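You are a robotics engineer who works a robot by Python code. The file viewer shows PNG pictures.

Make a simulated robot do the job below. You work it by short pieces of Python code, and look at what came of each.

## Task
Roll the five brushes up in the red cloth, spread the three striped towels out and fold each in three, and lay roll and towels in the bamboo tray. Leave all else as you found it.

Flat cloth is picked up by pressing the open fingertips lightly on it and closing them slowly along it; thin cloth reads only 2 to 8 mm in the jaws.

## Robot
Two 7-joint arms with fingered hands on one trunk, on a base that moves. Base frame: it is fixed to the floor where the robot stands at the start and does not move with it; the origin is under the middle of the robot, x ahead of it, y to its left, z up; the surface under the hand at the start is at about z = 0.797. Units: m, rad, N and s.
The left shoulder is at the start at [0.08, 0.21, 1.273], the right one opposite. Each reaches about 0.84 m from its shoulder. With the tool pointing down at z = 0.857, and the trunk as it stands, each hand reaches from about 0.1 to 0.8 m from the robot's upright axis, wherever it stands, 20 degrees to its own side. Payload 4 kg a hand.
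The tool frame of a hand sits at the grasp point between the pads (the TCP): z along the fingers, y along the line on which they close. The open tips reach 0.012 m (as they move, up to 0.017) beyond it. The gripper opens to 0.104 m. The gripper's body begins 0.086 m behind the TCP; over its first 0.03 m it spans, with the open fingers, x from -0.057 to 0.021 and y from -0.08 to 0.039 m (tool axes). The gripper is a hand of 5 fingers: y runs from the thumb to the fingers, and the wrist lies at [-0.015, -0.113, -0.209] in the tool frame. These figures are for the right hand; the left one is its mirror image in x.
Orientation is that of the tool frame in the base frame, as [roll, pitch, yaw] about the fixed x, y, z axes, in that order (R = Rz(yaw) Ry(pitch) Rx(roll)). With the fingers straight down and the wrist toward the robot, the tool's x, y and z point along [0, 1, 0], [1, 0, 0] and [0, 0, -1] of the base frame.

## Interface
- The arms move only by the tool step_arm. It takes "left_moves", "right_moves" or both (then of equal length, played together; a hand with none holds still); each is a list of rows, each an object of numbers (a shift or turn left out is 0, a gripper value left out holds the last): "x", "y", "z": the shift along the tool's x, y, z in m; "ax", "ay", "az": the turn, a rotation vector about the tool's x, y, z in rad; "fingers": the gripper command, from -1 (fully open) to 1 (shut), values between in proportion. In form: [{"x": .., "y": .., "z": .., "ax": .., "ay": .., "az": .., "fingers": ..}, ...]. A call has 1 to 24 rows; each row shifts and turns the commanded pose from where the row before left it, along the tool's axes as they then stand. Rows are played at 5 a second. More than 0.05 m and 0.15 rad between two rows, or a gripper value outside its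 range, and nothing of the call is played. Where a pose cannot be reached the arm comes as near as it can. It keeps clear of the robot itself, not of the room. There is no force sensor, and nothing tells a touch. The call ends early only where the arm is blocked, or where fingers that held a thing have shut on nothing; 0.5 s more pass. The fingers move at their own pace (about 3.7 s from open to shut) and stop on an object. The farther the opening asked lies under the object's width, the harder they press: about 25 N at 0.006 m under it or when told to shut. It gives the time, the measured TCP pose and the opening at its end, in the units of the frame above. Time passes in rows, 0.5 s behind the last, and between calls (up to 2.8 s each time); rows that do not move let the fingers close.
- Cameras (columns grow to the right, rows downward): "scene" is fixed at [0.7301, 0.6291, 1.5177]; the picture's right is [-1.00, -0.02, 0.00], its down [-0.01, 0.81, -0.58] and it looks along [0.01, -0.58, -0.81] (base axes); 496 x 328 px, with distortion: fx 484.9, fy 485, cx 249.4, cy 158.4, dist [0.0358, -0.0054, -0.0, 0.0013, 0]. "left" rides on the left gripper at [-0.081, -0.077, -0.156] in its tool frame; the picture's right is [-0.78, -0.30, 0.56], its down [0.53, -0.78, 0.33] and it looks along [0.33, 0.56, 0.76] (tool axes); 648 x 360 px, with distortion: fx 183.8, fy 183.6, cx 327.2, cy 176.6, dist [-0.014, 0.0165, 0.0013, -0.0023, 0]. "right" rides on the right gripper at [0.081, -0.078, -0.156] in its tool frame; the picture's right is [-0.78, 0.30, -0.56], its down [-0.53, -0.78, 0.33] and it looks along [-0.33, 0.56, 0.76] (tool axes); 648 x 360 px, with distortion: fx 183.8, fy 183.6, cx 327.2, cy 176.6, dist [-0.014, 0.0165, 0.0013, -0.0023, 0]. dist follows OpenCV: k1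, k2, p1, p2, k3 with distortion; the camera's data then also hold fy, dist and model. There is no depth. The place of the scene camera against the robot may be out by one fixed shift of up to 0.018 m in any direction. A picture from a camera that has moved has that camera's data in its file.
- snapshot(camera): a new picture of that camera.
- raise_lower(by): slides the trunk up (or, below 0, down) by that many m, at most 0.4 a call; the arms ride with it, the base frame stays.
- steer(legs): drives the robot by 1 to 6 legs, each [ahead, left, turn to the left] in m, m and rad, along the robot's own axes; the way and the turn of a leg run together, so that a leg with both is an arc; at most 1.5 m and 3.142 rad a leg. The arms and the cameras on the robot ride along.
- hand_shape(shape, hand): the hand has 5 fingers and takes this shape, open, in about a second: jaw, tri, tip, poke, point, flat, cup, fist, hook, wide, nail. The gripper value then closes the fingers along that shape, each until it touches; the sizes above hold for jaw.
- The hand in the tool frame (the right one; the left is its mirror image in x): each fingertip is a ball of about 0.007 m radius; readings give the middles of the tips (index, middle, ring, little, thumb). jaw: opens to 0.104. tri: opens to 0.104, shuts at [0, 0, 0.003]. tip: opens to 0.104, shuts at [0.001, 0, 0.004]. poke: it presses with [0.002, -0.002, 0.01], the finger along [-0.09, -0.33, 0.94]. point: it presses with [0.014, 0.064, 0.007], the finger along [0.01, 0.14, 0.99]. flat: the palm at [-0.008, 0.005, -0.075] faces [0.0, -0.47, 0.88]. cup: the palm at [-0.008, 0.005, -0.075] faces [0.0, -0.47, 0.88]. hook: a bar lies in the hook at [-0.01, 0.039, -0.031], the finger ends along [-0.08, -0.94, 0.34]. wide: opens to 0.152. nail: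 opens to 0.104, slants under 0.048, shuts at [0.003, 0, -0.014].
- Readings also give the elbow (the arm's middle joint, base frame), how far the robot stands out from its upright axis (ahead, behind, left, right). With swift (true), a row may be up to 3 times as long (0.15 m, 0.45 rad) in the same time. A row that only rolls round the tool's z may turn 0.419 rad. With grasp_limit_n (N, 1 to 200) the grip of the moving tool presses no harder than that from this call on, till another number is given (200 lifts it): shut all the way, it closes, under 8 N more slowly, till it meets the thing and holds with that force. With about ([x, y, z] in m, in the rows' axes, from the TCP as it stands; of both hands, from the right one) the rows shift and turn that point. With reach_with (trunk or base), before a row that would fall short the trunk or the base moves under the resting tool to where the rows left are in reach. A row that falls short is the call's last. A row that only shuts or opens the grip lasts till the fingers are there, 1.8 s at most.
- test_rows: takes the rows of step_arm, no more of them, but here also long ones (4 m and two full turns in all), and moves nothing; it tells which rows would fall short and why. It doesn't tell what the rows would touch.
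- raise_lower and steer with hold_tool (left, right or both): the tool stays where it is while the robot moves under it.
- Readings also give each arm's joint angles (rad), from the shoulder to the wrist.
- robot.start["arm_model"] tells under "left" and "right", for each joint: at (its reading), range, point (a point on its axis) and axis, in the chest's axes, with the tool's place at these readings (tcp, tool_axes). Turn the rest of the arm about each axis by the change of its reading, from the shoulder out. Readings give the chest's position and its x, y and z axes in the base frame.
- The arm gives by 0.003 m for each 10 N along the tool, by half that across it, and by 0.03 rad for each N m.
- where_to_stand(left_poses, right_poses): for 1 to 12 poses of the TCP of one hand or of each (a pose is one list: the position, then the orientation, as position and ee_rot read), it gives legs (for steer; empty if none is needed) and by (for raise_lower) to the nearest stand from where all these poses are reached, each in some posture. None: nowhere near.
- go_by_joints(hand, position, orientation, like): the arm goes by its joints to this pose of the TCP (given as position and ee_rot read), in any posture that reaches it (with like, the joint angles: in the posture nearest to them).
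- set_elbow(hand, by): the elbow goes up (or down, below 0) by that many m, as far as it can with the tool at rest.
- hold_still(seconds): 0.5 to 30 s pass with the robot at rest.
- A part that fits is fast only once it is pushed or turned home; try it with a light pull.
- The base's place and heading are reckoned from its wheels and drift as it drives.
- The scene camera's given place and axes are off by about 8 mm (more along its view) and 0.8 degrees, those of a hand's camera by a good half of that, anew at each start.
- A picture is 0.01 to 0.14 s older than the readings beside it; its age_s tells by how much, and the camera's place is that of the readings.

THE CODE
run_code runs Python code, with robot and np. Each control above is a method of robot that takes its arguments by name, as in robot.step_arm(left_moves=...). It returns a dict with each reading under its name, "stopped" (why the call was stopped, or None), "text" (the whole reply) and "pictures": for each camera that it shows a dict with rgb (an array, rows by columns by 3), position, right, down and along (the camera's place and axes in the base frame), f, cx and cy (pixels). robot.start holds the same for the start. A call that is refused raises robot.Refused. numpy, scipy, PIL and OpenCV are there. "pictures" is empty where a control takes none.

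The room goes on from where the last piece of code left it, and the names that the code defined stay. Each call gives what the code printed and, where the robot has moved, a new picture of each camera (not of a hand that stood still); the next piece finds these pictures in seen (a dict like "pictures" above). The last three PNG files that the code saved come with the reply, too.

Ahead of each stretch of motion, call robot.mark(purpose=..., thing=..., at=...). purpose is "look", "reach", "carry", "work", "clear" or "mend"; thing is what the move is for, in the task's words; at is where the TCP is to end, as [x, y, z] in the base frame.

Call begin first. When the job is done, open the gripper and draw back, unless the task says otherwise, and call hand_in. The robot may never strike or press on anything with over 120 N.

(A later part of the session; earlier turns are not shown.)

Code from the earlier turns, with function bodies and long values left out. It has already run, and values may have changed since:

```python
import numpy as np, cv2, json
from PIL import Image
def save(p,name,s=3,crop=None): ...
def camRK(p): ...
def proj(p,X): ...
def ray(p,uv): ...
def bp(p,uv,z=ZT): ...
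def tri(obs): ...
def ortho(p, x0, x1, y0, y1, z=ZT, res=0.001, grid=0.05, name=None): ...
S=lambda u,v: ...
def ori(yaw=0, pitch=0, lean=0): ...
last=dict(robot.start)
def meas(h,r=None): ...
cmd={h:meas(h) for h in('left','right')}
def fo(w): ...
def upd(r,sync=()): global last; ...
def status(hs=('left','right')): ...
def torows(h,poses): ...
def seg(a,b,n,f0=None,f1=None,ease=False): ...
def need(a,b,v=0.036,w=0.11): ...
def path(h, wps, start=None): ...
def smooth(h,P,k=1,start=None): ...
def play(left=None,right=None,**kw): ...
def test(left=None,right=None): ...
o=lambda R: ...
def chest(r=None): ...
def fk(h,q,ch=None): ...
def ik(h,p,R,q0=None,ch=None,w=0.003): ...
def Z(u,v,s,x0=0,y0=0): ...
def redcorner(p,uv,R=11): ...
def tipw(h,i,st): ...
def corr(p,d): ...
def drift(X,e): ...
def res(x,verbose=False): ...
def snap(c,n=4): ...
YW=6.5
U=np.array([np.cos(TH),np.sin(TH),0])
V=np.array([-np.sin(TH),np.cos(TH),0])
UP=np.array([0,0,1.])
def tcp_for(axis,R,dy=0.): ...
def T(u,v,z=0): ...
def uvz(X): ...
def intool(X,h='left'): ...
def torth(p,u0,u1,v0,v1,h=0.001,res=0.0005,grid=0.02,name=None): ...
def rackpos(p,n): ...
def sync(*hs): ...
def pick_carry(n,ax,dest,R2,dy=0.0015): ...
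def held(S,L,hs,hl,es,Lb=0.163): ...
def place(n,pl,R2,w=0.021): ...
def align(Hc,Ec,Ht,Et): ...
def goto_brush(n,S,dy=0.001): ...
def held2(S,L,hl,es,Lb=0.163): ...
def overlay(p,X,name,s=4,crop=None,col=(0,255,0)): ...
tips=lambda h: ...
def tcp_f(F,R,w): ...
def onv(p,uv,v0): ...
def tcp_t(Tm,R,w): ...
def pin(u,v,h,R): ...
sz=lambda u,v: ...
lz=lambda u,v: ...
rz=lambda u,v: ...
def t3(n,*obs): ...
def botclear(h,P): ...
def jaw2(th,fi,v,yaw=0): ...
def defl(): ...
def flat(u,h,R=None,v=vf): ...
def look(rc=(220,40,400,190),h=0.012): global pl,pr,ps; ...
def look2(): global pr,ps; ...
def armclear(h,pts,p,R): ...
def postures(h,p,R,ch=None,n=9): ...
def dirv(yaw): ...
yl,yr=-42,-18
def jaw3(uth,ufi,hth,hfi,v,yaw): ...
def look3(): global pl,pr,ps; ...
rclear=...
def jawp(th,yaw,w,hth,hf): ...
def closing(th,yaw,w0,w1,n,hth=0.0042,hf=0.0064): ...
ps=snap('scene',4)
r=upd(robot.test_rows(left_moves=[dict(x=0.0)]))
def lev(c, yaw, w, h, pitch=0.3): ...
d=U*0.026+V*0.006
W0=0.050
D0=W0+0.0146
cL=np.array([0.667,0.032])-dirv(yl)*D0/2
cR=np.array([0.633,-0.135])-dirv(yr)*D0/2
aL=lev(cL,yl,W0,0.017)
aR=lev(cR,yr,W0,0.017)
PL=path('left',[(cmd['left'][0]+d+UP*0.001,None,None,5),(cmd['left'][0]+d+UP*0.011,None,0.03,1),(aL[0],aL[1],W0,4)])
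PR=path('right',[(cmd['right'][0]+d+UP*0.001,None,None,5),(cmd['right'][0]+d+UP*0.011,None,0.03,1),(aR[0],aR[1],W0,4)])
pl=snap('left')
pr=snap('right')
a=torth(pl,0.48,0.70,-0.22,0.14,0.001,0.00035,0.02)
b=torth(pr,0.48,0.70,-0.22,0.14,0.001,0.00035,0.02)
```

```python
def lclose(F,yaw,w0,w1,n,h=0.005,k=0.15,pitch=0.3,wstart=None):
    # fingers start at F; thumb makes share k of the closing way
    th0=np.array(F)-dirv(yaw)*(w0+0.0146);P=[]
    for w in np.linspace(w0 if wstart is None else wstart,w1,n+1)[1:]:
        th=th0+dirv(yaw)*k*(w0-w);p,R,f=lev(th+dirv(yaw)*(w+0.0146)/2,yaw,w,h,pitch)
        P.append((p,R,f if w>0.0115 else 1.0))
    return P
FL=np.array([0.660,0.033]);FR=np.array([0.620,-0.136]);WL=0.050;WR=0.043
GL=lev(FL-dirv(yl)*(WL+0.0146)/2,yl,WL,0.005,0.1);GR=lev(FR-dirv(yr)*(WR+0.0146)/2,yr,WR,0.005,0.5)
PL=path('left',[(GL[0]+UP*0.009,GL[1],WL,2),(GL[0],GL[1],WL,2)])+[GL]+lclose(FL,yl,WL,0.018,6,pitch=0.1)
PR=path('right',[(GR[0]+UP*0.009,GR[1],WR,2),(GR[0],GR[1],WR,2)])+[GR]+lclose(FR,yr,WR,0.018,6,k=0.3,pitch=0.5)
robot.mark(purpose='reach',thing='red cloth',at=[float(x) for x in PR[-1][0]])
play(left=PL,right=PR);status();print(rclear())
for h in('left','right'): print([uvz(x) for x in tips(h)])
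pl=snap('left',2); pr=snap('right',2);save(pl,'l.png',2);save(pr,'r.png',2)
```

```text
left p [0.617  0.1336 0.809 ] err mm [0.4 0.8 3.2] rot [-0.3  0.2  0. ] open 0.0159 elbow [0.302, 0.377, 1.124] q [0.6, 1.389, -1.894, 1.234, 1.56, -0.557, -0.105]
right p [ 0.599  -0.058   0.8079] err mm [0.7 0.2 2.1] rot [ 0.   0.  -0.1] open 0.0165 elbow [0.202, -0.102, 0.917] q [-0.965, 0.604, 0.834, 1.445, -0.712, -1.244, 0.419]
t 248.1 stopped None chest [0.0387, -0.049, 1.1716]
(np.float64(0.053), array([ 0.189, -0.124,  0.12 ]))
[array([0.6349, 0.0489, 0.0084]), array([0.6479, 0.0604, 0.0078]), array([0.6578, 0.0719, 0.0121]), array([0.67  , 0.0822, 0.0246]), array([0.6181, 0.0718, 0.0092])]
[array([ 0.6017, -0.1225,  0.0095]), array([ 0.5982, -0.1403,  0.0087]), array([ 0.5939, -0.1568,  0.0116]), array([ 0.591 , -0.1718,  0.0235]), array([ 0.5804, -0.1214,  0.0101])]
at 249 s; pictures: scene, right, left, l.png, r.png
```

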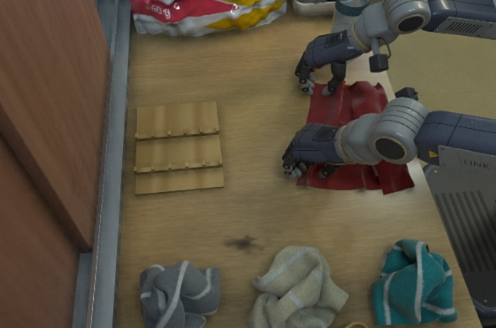

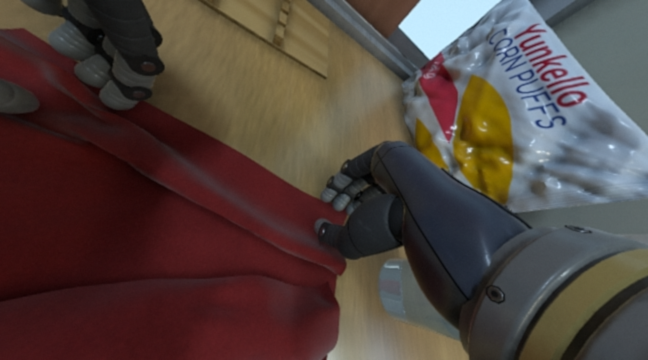

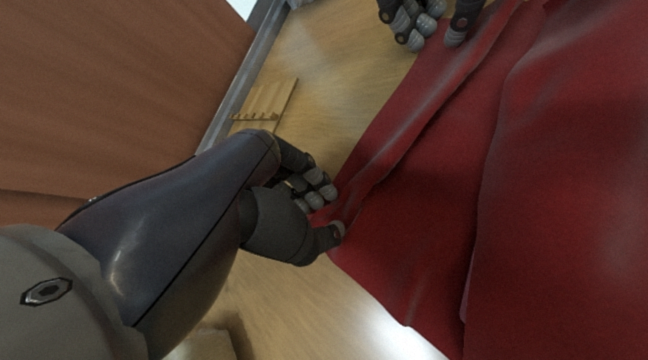

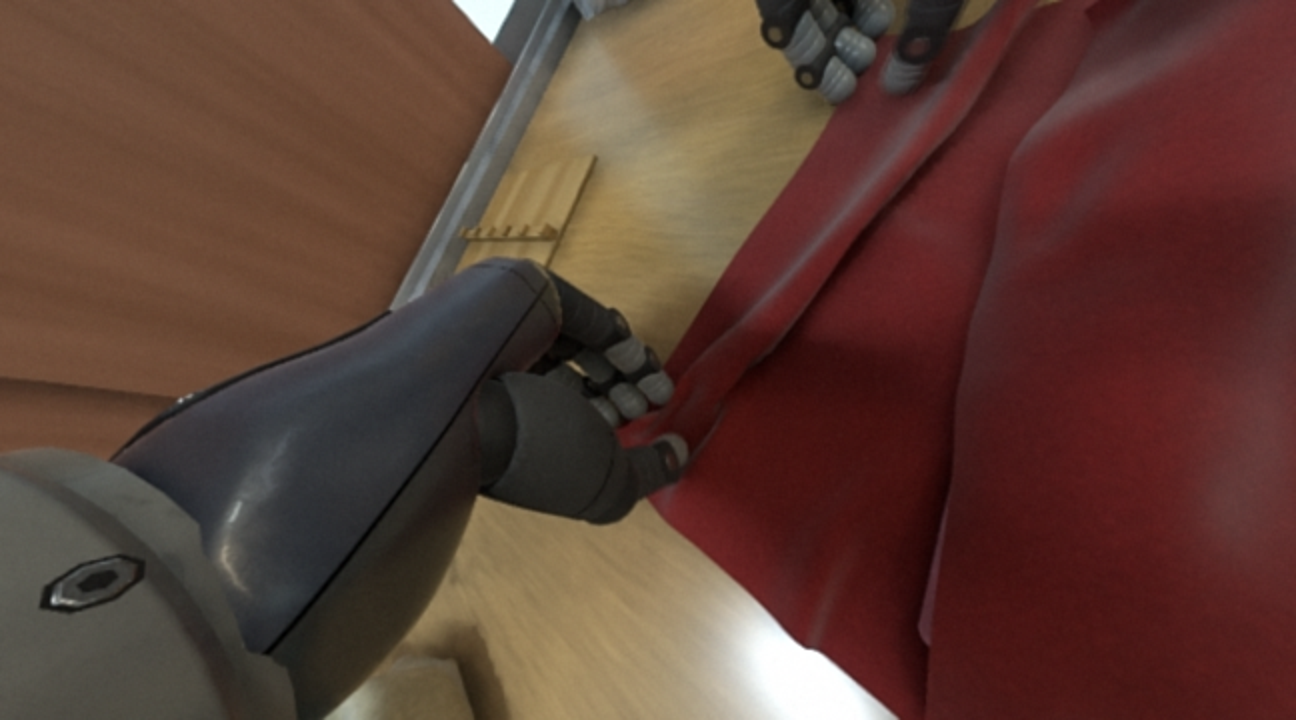

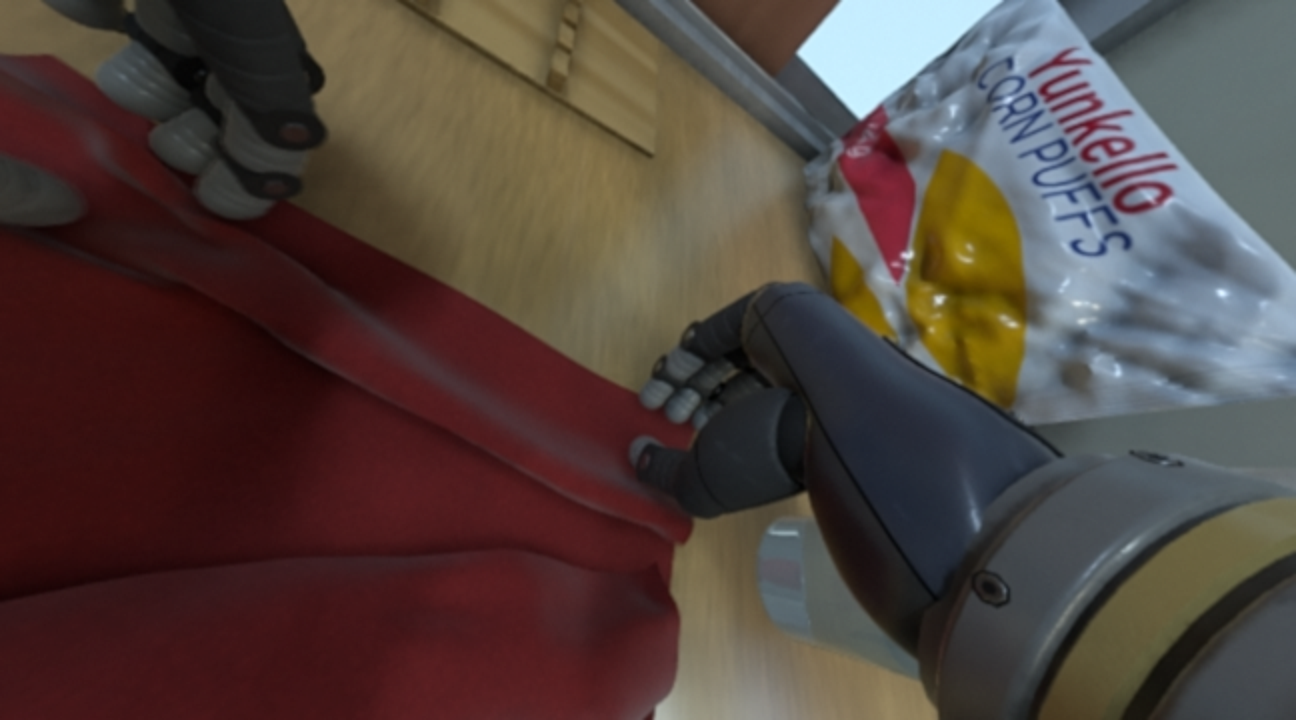

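```python
th=FL-dirv(yl)*(WL+0.0146)+dirv(yl)*0.008
PL=[]
for w in (0.015,0.011,0.006,0.001,0.001,0.001):
    p,R,f=lev(th+dirv(yl)*((w+0.0146)/2+(0.018-w)*0.3),yl,w,0.0042,3.0);PL.append((p,R,f if w>0.0115 else 1.0))
PL+=path('left',[(PL[-1][0]+UP*0.004,None,None,1),(PL[-1][0]+UP*0.022+U*0.008,None,None,4)],start=PL[-1][:2])
p,R=cmd['right'];R2=ori(YW+yr,-1.5)
WR=0.066;aR=lev(np.array([0.630,-0.134])-dirv(yr)*(WR+0.0146)/2,yr,WR,0.030)
PR=path('right',[(p+U*0.032,R2,None,5),(p+U*0.028+UP*0.026,R2,0.03,2),(aR[0],aR[1],WR,6)])
print(botclear('right',PR))
robot.mark(purpose='mend',thing='red cloth',at=[float(x) for x in PR[-1][0]])
play(left=PL,right=PR);status();print(rclear())
for h in('left','right'): print([uvz(x) for x in tips(h)])
pl=snap('left',2); pr=snap('right',2);save(pl,'l.png',2);save(pr,'r.png',2);torth(pr,0.48,0.70,-0.22,0.14,0.001,0.00035,0.02,'o.png');pass
```

```text
0.028
STOPPED stopped in row 13 (left hand): the held thing left the tool; the commanded pose is now the measured one
left p [0.6237 0.1347 0.8285] err mm [0. 0. 0.] rot [0. 0. 0.] open 0.0 elbow [0.297, 0.383, 1.13] q [0.628, 1.415, -1.873, 1.267, 1.569, -0.539, -0.11]
right p [ 0.6055 -0.054   0.8305] err mm [0. 0. 0.] rot [0. 0. 0.] open 0.0648 elbow [0.213, -0.088, 0.928] q [-0.946, 0.672, 0.824, 1.447, -0.742, -1.295, 0.377]
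t 251.5 stopped stopped in row 13 (left hand): the held thing left the tool; the commanded pose is now the measured one chest [0.0394, -0.0489, 1.1706]
(np.float64(0.057), array([ 0.202, -0.112,  0.13 ]))
[array([0.6357, 0.0529, 0.0267]), array([0.6454, 0.0684, 0.0271]), array([0.6557, 0.0803, 0.0326]), array([0.6673, 0.0922, 0.0443]), array([0.6372, 0.0618, 0.0306])]
[array([ 0.6356, -0.1292,  0.0297]), array([ 0.6294, -0.1444,  0.0303]), array([ 0.6251, -0.1613,  0.0328]), array([ 0.6218, -0.1757,  0.0461]), array([ 0.5565, -0.1097,  0.0303])]
at 252 s; pictures: scene, right, left, l.png, r.png, o.png
```

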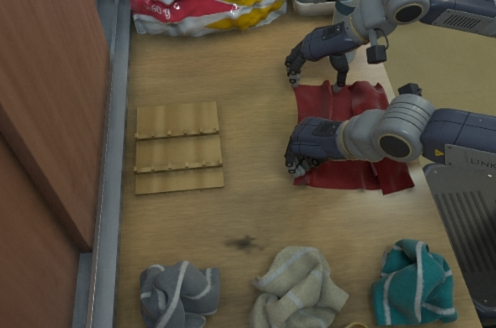

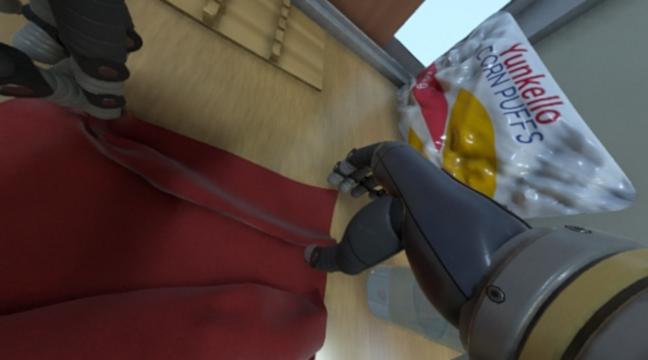

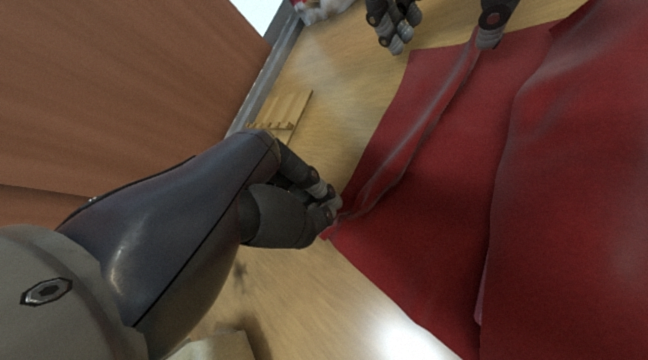

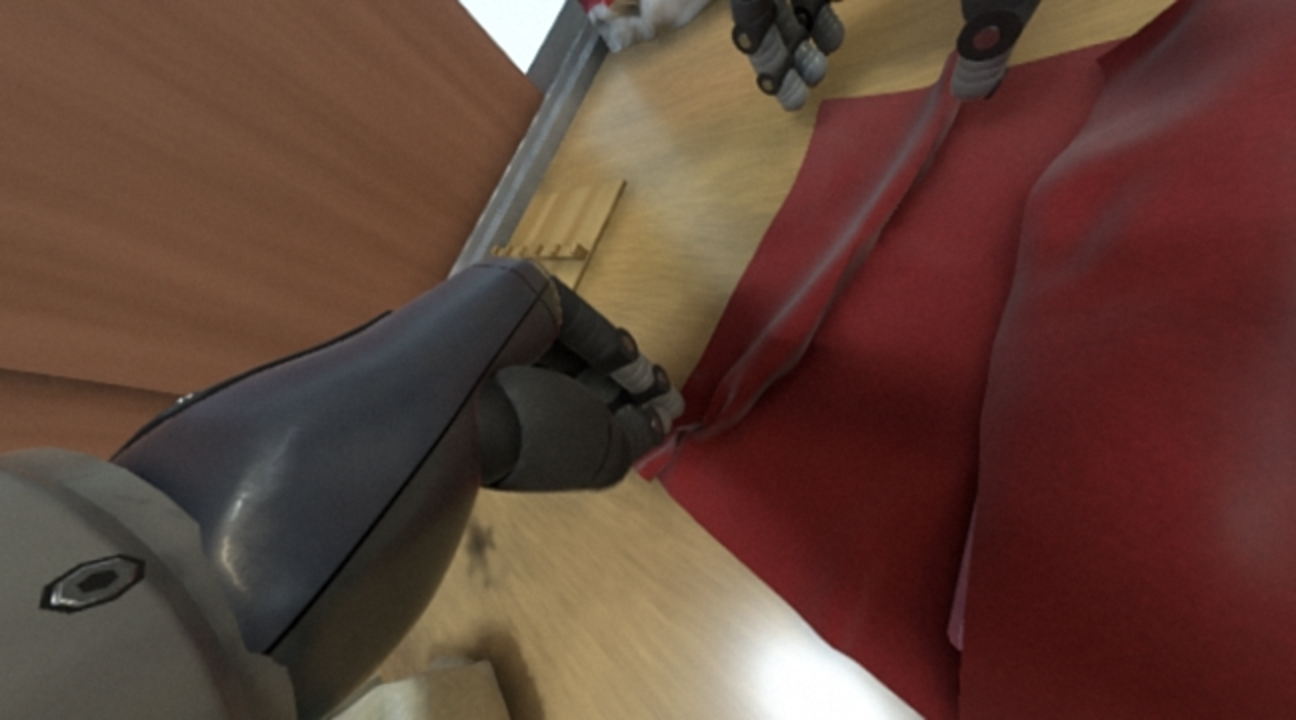

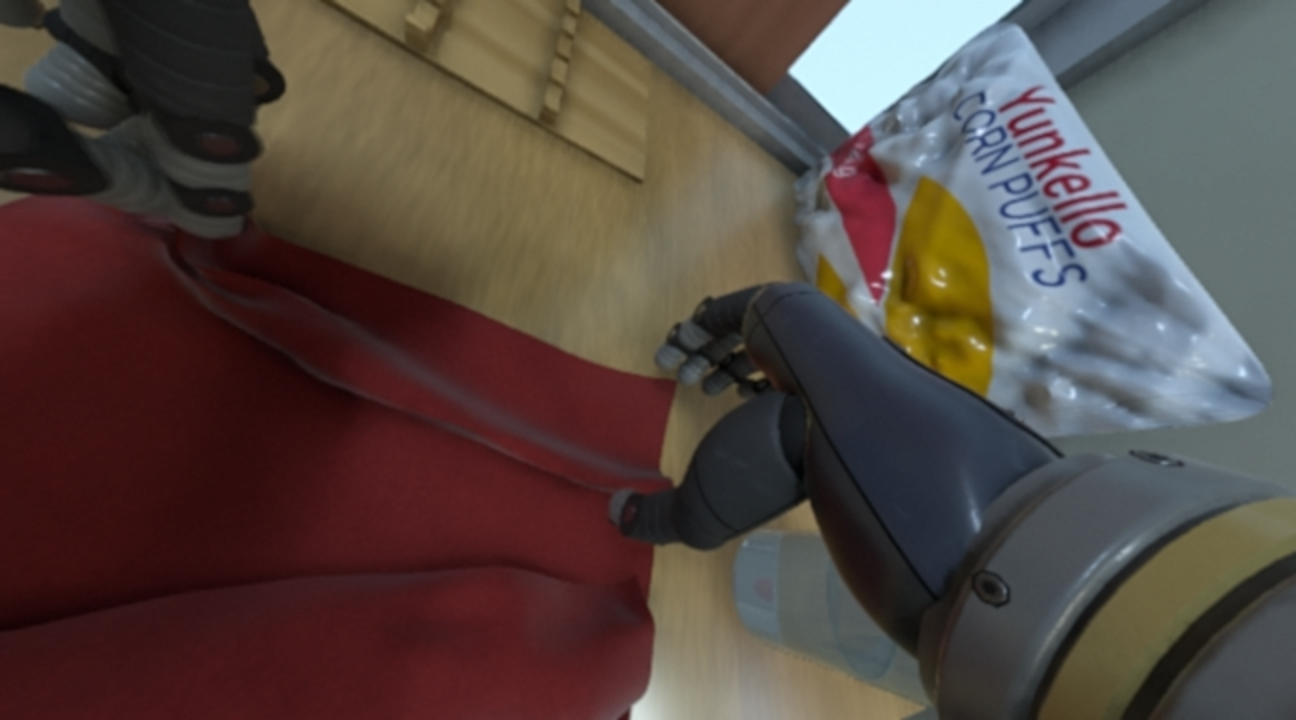

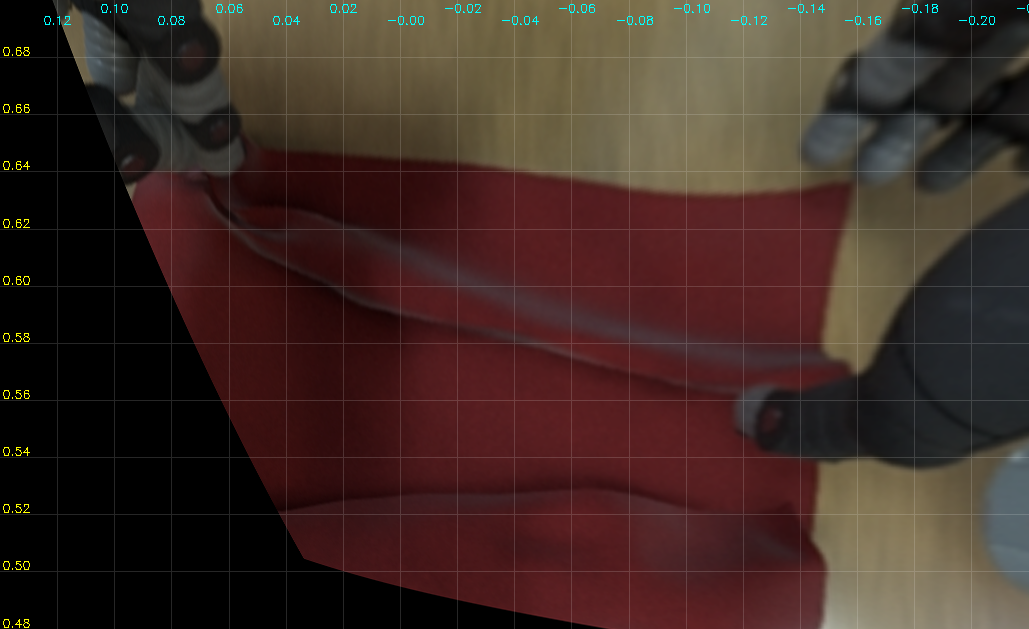

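```python
yl=-38;WL=0.066
aL=lev(np.array([0.643,0.030])-dirv(yl)*(WL+0.0146)/2,yl,WL,0.030)
PL=path('left',[(cmd['left'][0]+UP*0.006,None,0.03,2),(aL[0],aL[1],WL,6)])
PL+=[PL[-1]]*2
robot.mark(purpose='mend',thing='red cloth',at=[float(x) for x in PL[-1][0]])
play(left=PL);status()
for h in('left','right'): print([uvz(x) for x in tips(h)])
pl=snap('left',3); pr=snap('right',3);ps=snap('scene',4)
a=torth(pl,0.48,0.70,-0.22,0.14,0.004,0.00035,0.02);b=torth(pr,0.48,0.70,-0.22,0.14,0.004,0.00035,0.02)
Image.fromarray(np.vstack([a,b])).save('o.png');save(ps,'s.png',7,(270,55,430,205))
```

```text
left p [0.6012 0.1234 0.8311] err mm [ 0.1 -0.3  0.3] rot [ 0.2 -0.2 -0.1] open 0.066 elbow [0.3, 0.383, 1.148] q [0.621, 1.471, -1.923, 1.375, 1.414, -0.564, 0.197]
right p [ 0.6059 -0.0541  0.8304] err mm [ 0.4 -0.1 -0.1] rot [0. 0. 0.] open 0.0648 elbow [0.214, -0.088, 0.928] q [-0.944, 0.674, 0.824, 1.445, -0.742, -1.295, 0.375]
t 254.1 stopped None chest [0.0395, -0.0488, 1.1706]
[array([0.6401, 0.0246, 0.0299]), array([0.6494, 0.0391, 0.0303]), array([0.6594, 0.0516, 0.033 ]), array([0.6716, 0.0618, 0.0467]), array([0.5785, 0.0796, 0.0309])]
[array([ 0.636 , -0.1293,  0.0296]), array([ 0.6298, -0.1445,  0.0302]), array([ 0.6255, -0.1614,  0.0327]), array([ 0.6222, -0.1759,  0.046 ]), array([ 0.5569, -0.1099,  0.0302])]
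at 254 s; pictures: scene, left, o.png, s.png
```

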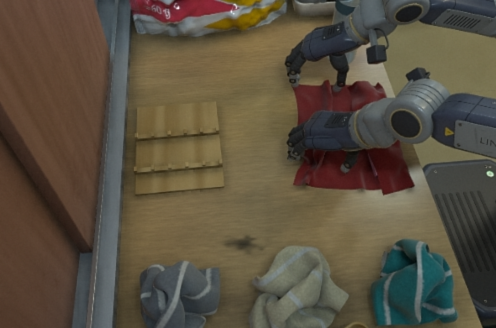

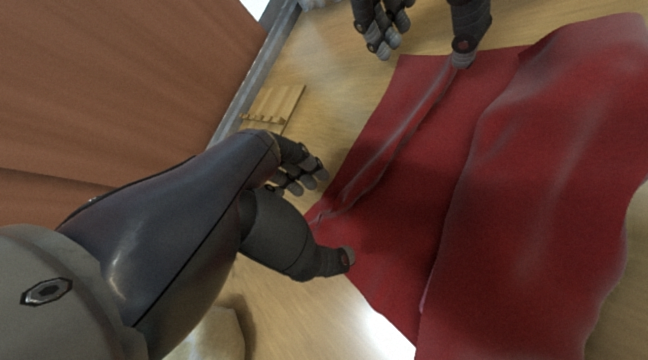

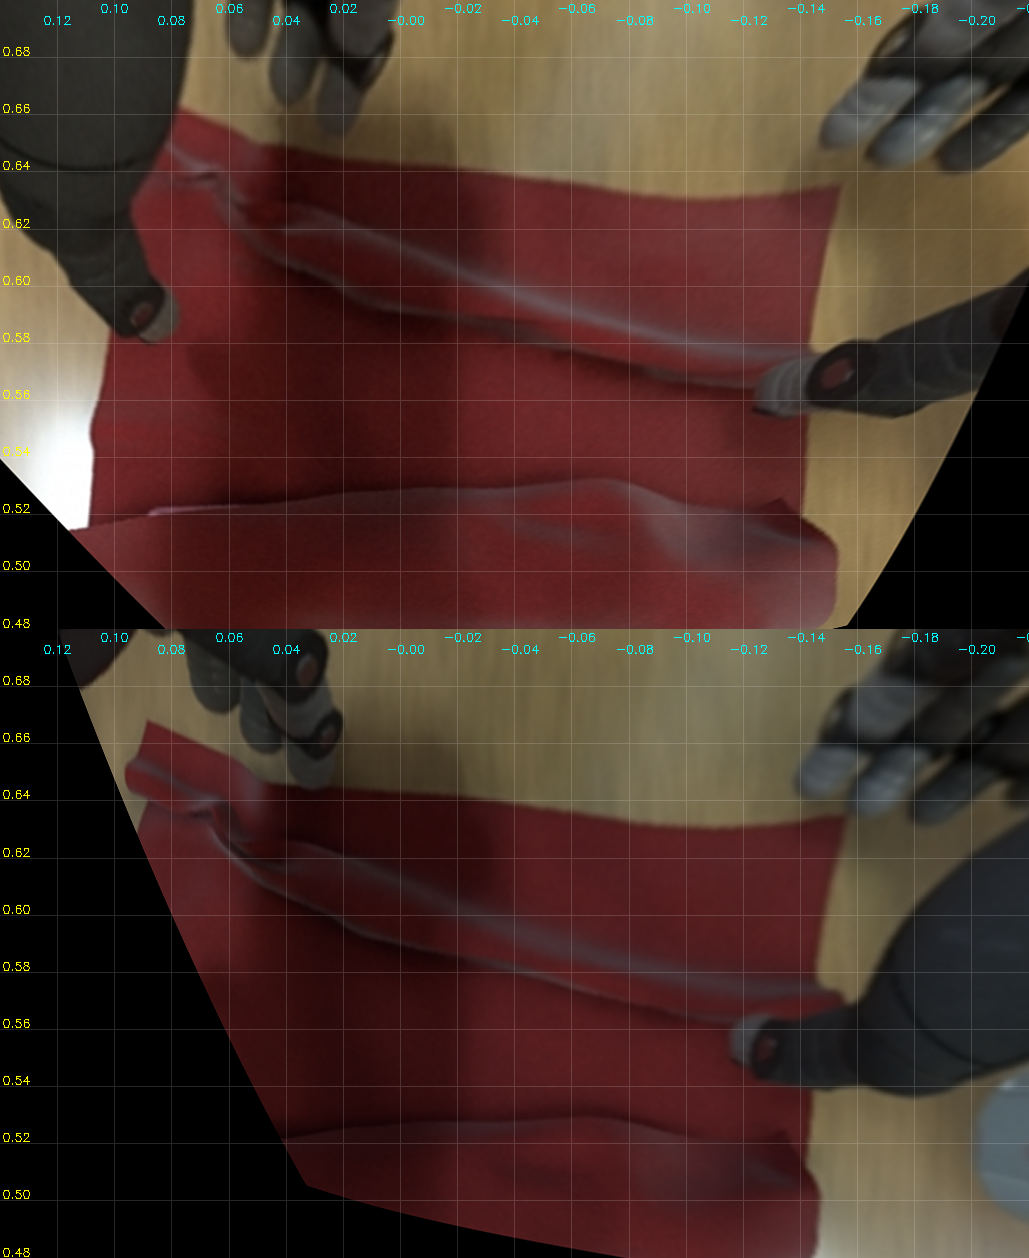

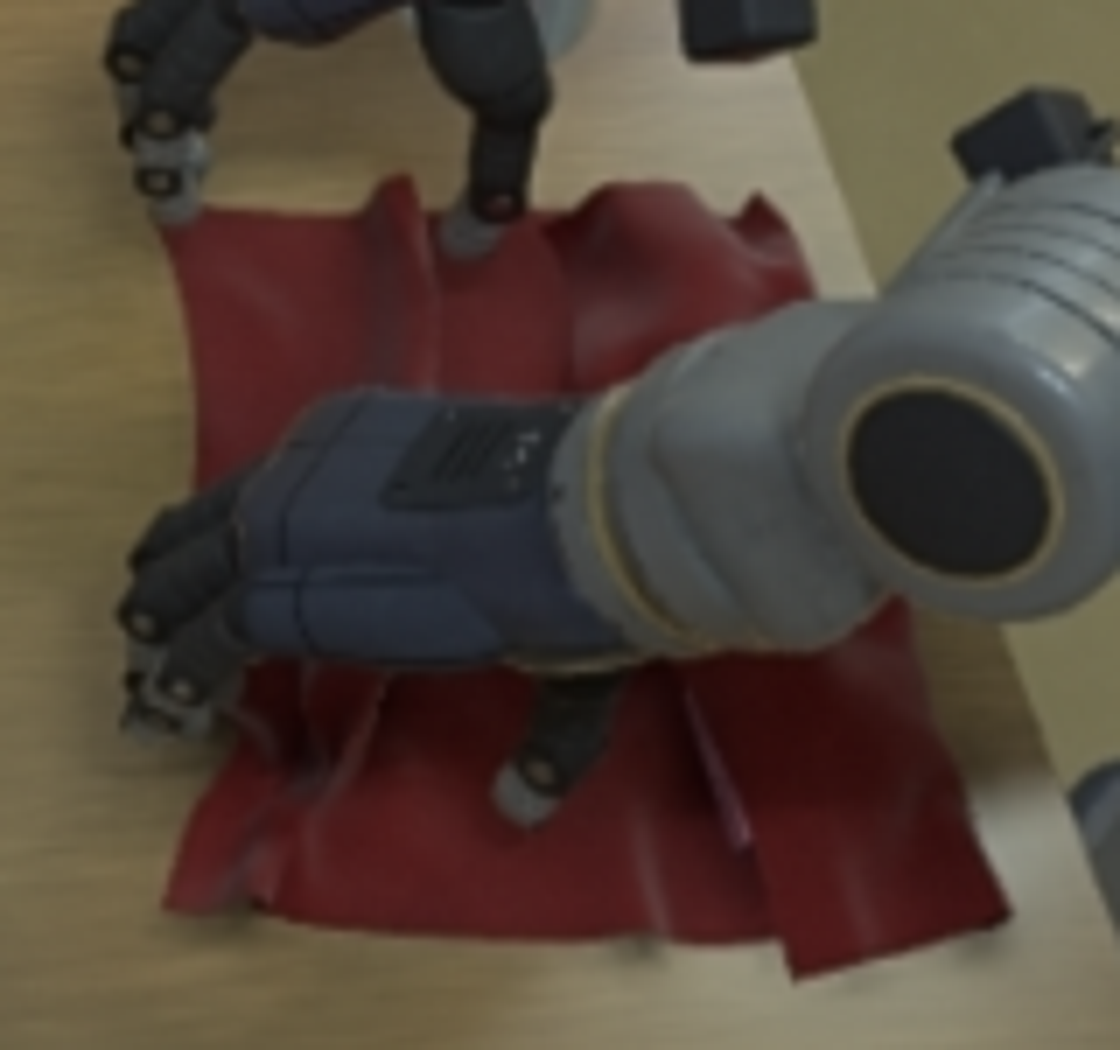

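```python
FL=np.array([0.640,0.030]);FR=np.array([0.627,-0.132]);WL=0.066;WR=0.066
GL=lev(FL-dirv(yl)*(WL+0.0146)/2,yl,WL,0.006,-0.7);GR=lev(FR-dirv(yr)*(WR+0.0146)/2,yr,WR,0.006,-0.5)
PL=path('left',[(GL[0]+UP*0.009,GL[1],WL,2),(GL[0],GL[1],WL,2)])+lclose(FL,yl,WL,0.013,10,h=0.006,k=0.6,pitch=-0.5)
PR=path('right',[(GR[0]+UP*0.009,GR[1],WR,2),(GR[0],GR[1],WR,2)])+lclose(FR,yr,WR,0.013,10,h=0.006,k=0.6,pitch=-0.3)
print(botclear('right',PR))
robot.mark(purpose='reach',thing='red cloth',at=[float(x) for x in PR[-1][0]])
play(left=PL,right=PR,grasp_limit_n=8);status();print(rclear())
for h in('left','right'): print([uvz(x) for x in tips(h)])
pl=snap('left',2); pr=snap('right',2);save(pl,'l.png',2);save(pr,'r.png',2)
```

```text
0.031
left p [0.6033 0.1191 0.8087] err mm [ 0.6 -1.4  1.9] rot [-0.3 -0.3 -0.1] open 0.0183 elbow [0.306, 0.375, 1.136] q [0.588, 1.429, -1.953, 1.321, 1.4, -0.531, 0.194]
right p [ 0.6037 -0.0528  0.8078] err mm [0.1 0.4 1. ] rot [ 0.1  0.2 -0.1] open 0.0147 elbow [0.208, -0.096, 0.922] q [-0.949, 0.635, 0.834, 1.412, -0.719, -1.246, 0.412]
t 259.0 stopped None chest [0.039, -0.0491, 1.1713]
(np.float64(0.057), array([ 0.196, -0.119,  0.125]))
[array([0.6209, 0.0361, 0.0091]), array([0.633 , 0.0484, 0.0082]), array([0.6402, 0.0627, 0.0107]), array([0.6511, 0.0736, 0.0249]), array([0.6075, 0.0524, 0.0122])]
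[array([ 0.6033, -0.1176,  0.0084]), array([ 0.6034, -0.1351,  0.0084]), array([ 0.5943, -0.1505,  0.0105]), array([ 0.5916, -0.1646,  0.0217]), array([ 0.5888, -0.1179,  0.0107])]
at 260 s; pictures: scene, right, left, l.png, r.png
```

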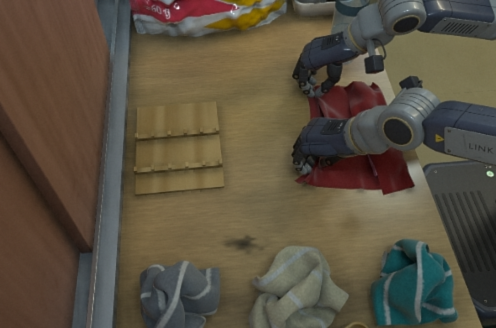

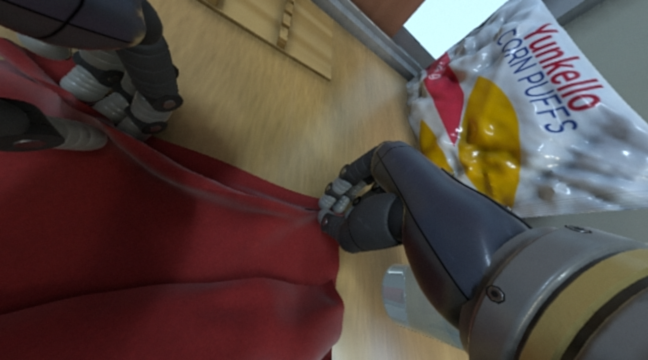

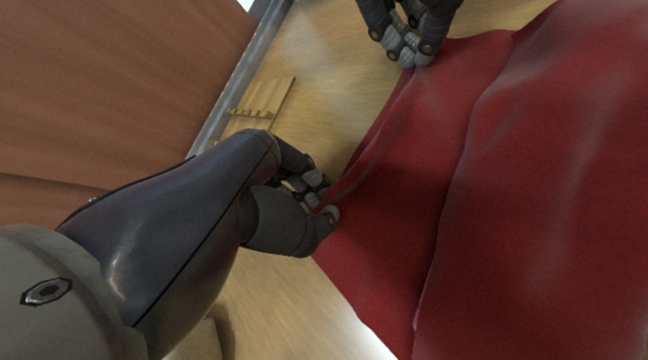

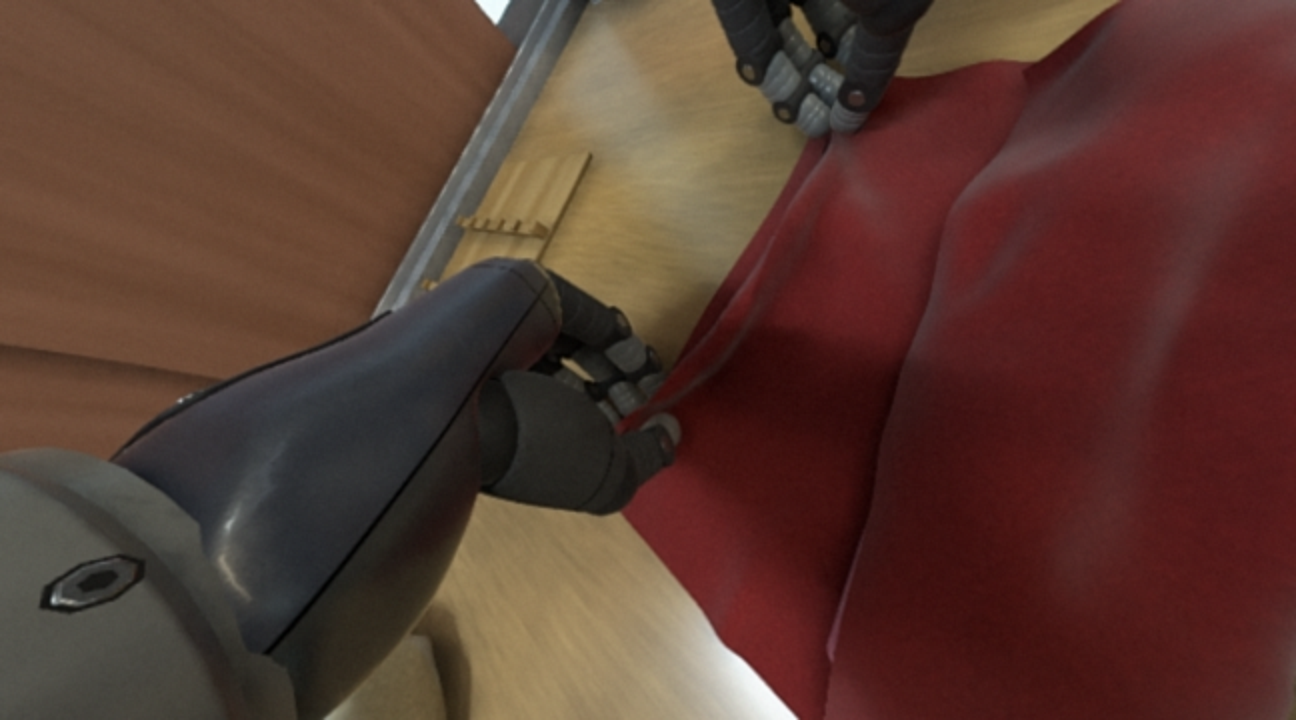

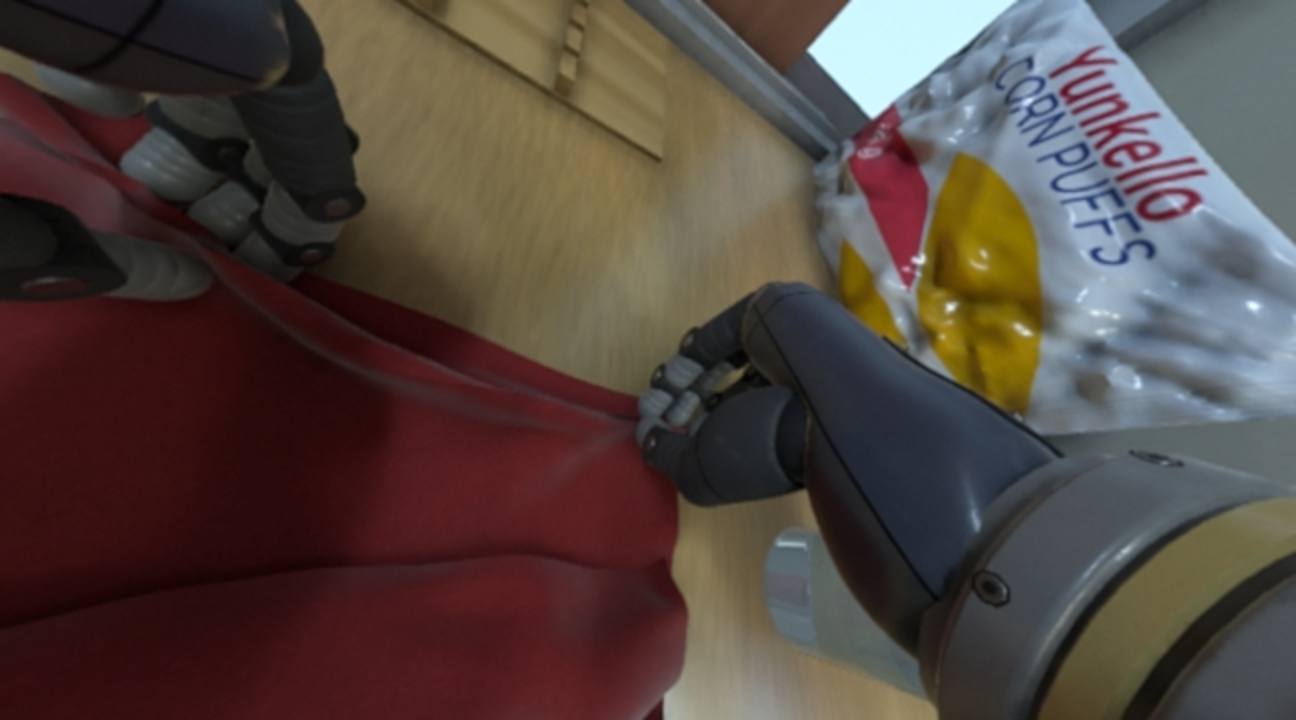

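```python
pl=snap('left',4); pr=snap('right',4);ps=snap('scene',4)
def crop(p,c,s): 
    im=p['rgb'][c[1]:c[3],c[0]:c[2]];return cv2.resize(im,None,fx=s,fy=s,interpolation=cv2.INTER_CUBIC)
def gam(im,g=0.7): return (255*(im/255.)**g).astype(np.uint8)
Image.fromarray(gam(np.vstack([np.hstack([crop(pl,(370,10,460,100),7),crop(pl,(280,165,370,255),7)]),np.hstack([crop(pr,(290,165,380,255),7),crop(pr,(70,80,160,170),7)])]))).save('o.png');save(gam(ps['rgb']),'s.png',7,(270,55,430,205))
```

```text
at 260 s; pictures: o.png, s.png
```

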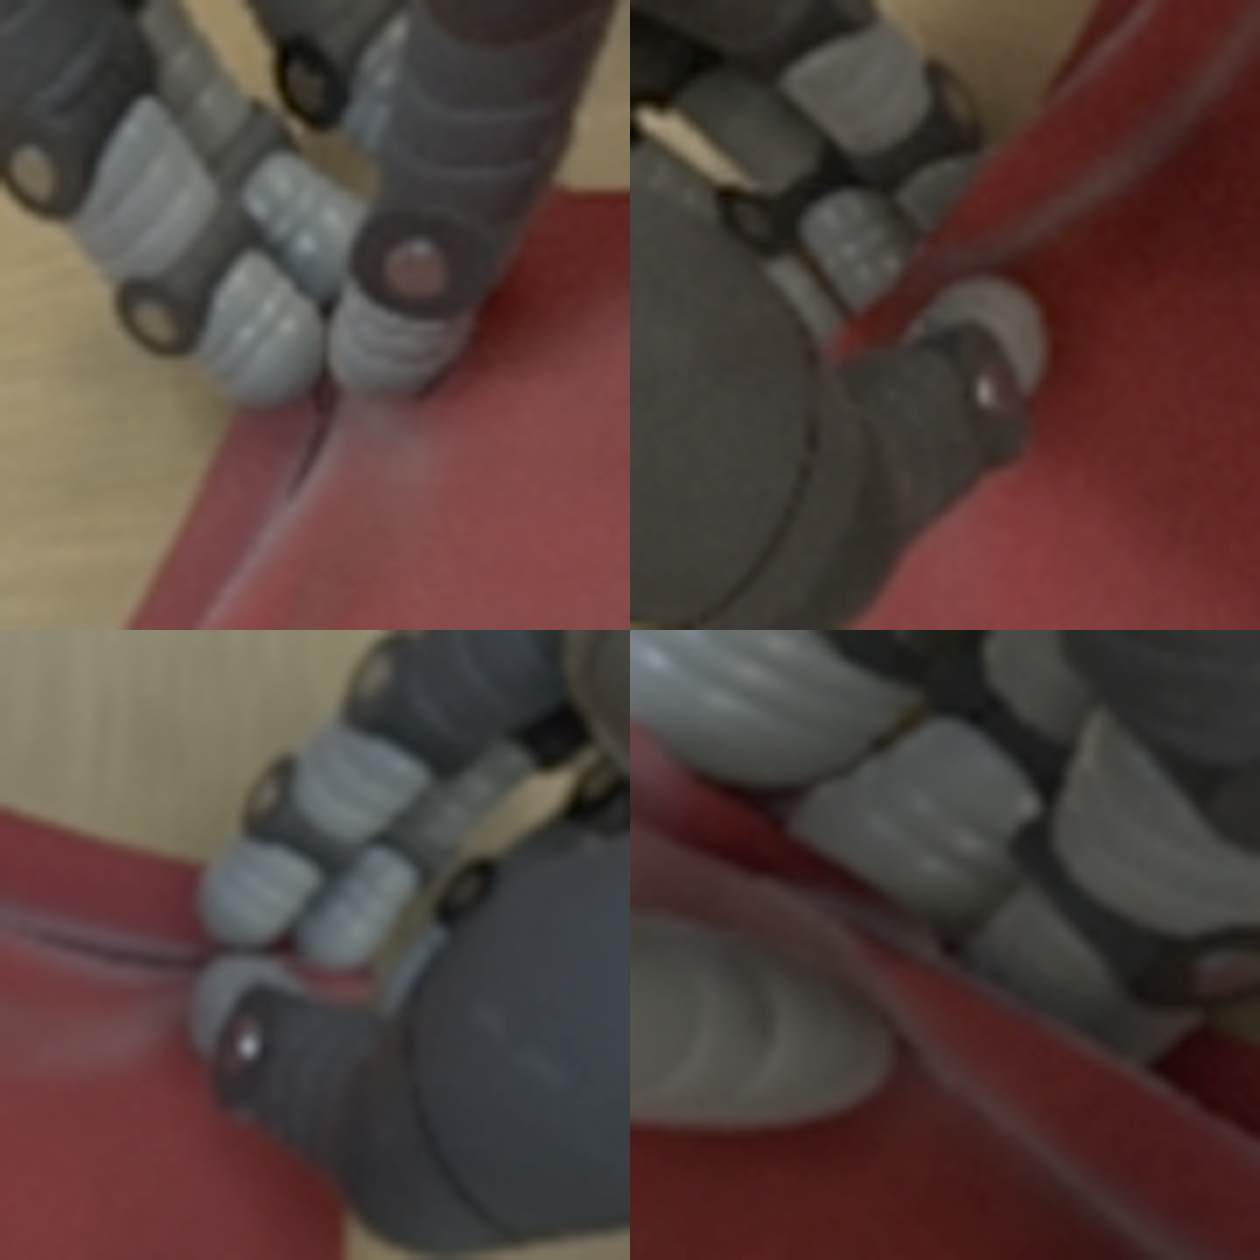

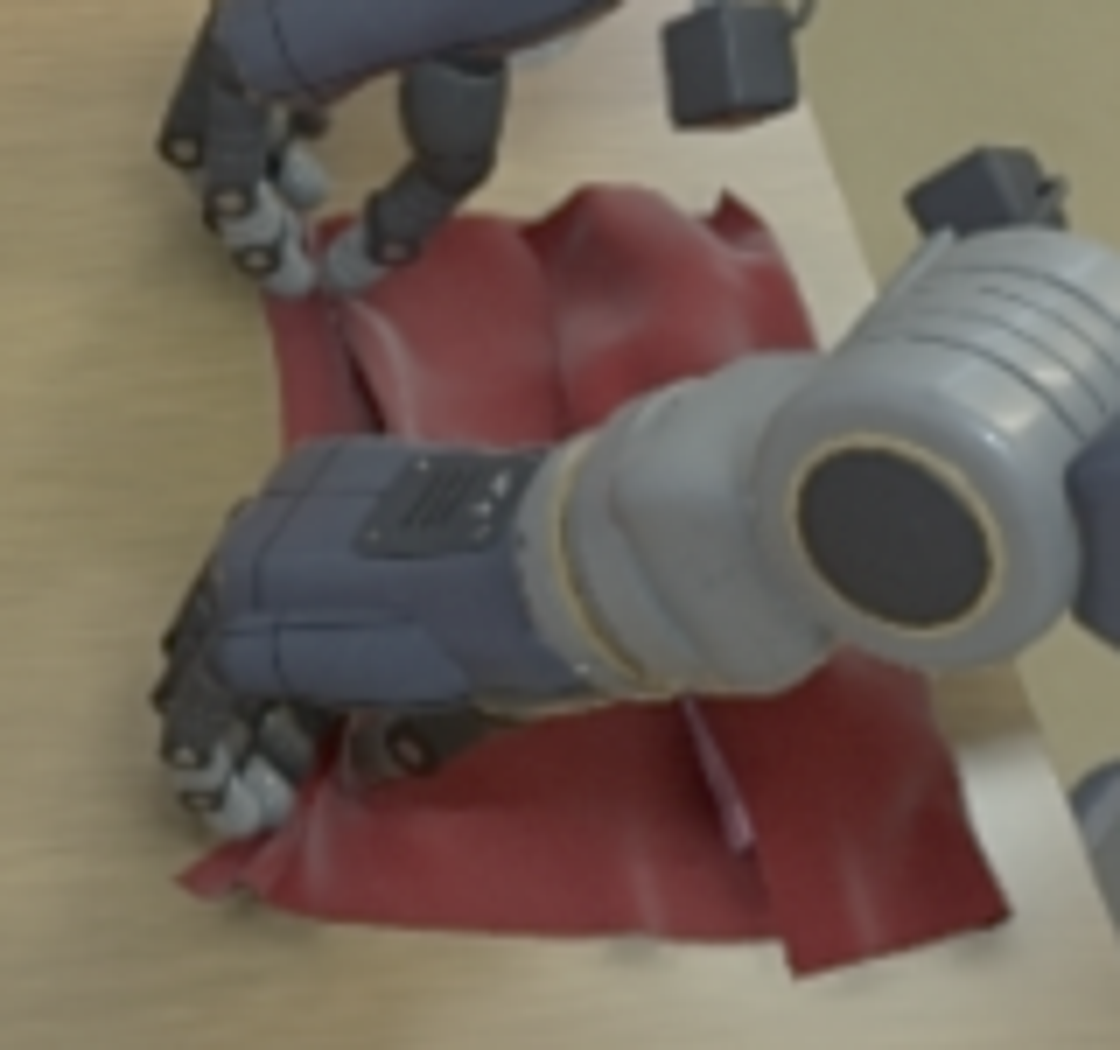

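```python
pL,RL=cmd['left']
PL=[(pL,RL,1.0)]*7
F0=FR-dirv(yr)*0.4*(WR-0.013)
def jawf(F,yaw,w,hf,pitch):
    R=ori(YW+yaw,pitch);return (tcp_f(T(F[0],F[1],hf),R,w),R,fo(w))
F1=F0+np.array([0.013,-0.002])
PR=[jawf(F0,yr,0.013,0.0065,-7),jawf(F0,yr,0.017,0.0065,-14)]+[jawf(F0+(F1-F0)*t,yr,0.017+0.013*t,0.0065,-14+2*t) for t in (0.33,0.66,1,1,1)]
r=test(right=PR)
if r['text'].startswith('every'):
    robot.mark(purpose='mend',thing='red cloth',at=[float(x) for x in PR[-1][0]])
    play(left=PL,right=PR,grasp_limit_n=8);status();print(rclear())
    for h in('left','right'): print([uvz(x) for x in tips(h)])
    def look4():
        global pl,pr,ps
        pl=snap('left',3); pr=snap('right',3);ps=snap('scene',3)
        Image.fromarray(gam(np.vstack([np.hstack([crop(pl,(360,5,460,105),6),crop(pl,(275,160,375,260),6)]),np.hstack([crop(pr,(270,160,370,260),6),crop(pr,(50,60,150,160),6)])]))).save('o.png');save(gam(ps['rgb']),'s.png',7,(270,55,430,205))
    look4()
```

```text
every row is in reach
right fingertips at the last pose, as now bent (base frame): [[0.618, -0.049, 0.807], [0.62, -0.066, 0.806], [0.611, -0.081, 0.81], [0.613, -0.097, 0.822], [0.602, -0.051, 0.813]]
left p [0.603  0.1193 0.8084] err mm [ 0.3 -1.2  1.6] rot [-0.2 -0.3 -0.1] open 0.0144 elbow [0.306, 0.375, 1.136] q [0.586, 1.429, -1.953, 1.321, 1.4, -0.532, 0.192]
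right p [ 0.6098 -0.0516  0.8127] err mm [-0.4  0.8  0.8] rot [ 0.2  0.3 -0.4] open 0.0318 elbow [0.252, -0.076, 0.953] q [-0.81, 0.801, 0.84, 1.26, -0.705, -1.398, 0.298]
t 261.7 stopped None chest [0.0389, -0.049, 1.1713]
(np.float64(0.043), array([ 0.242, -0.104,  0.156]))
[array([0.6185, 0.0381, 0.0082]), array([0.6297, 0.0506, 0.009 ]), array([0.6375, 0.0651, 0.0102]), array([0.6494, 0.0766, 0.0239]), array([0.6092, 0.0513, 0.0124])]
[array([ 0.6214, -0.1198,  0.0077]), array([ 0.6178, -0.1375,  0.0077]), array([ 0.6113, -0.1531,  0.011 ]), array([ 0.6111, -0.1678,  0.0224]), array([ 0.5865, -0.1153,  0.0174])]
at 262 s; pictures: scene, right, left, o.png, s.png
```

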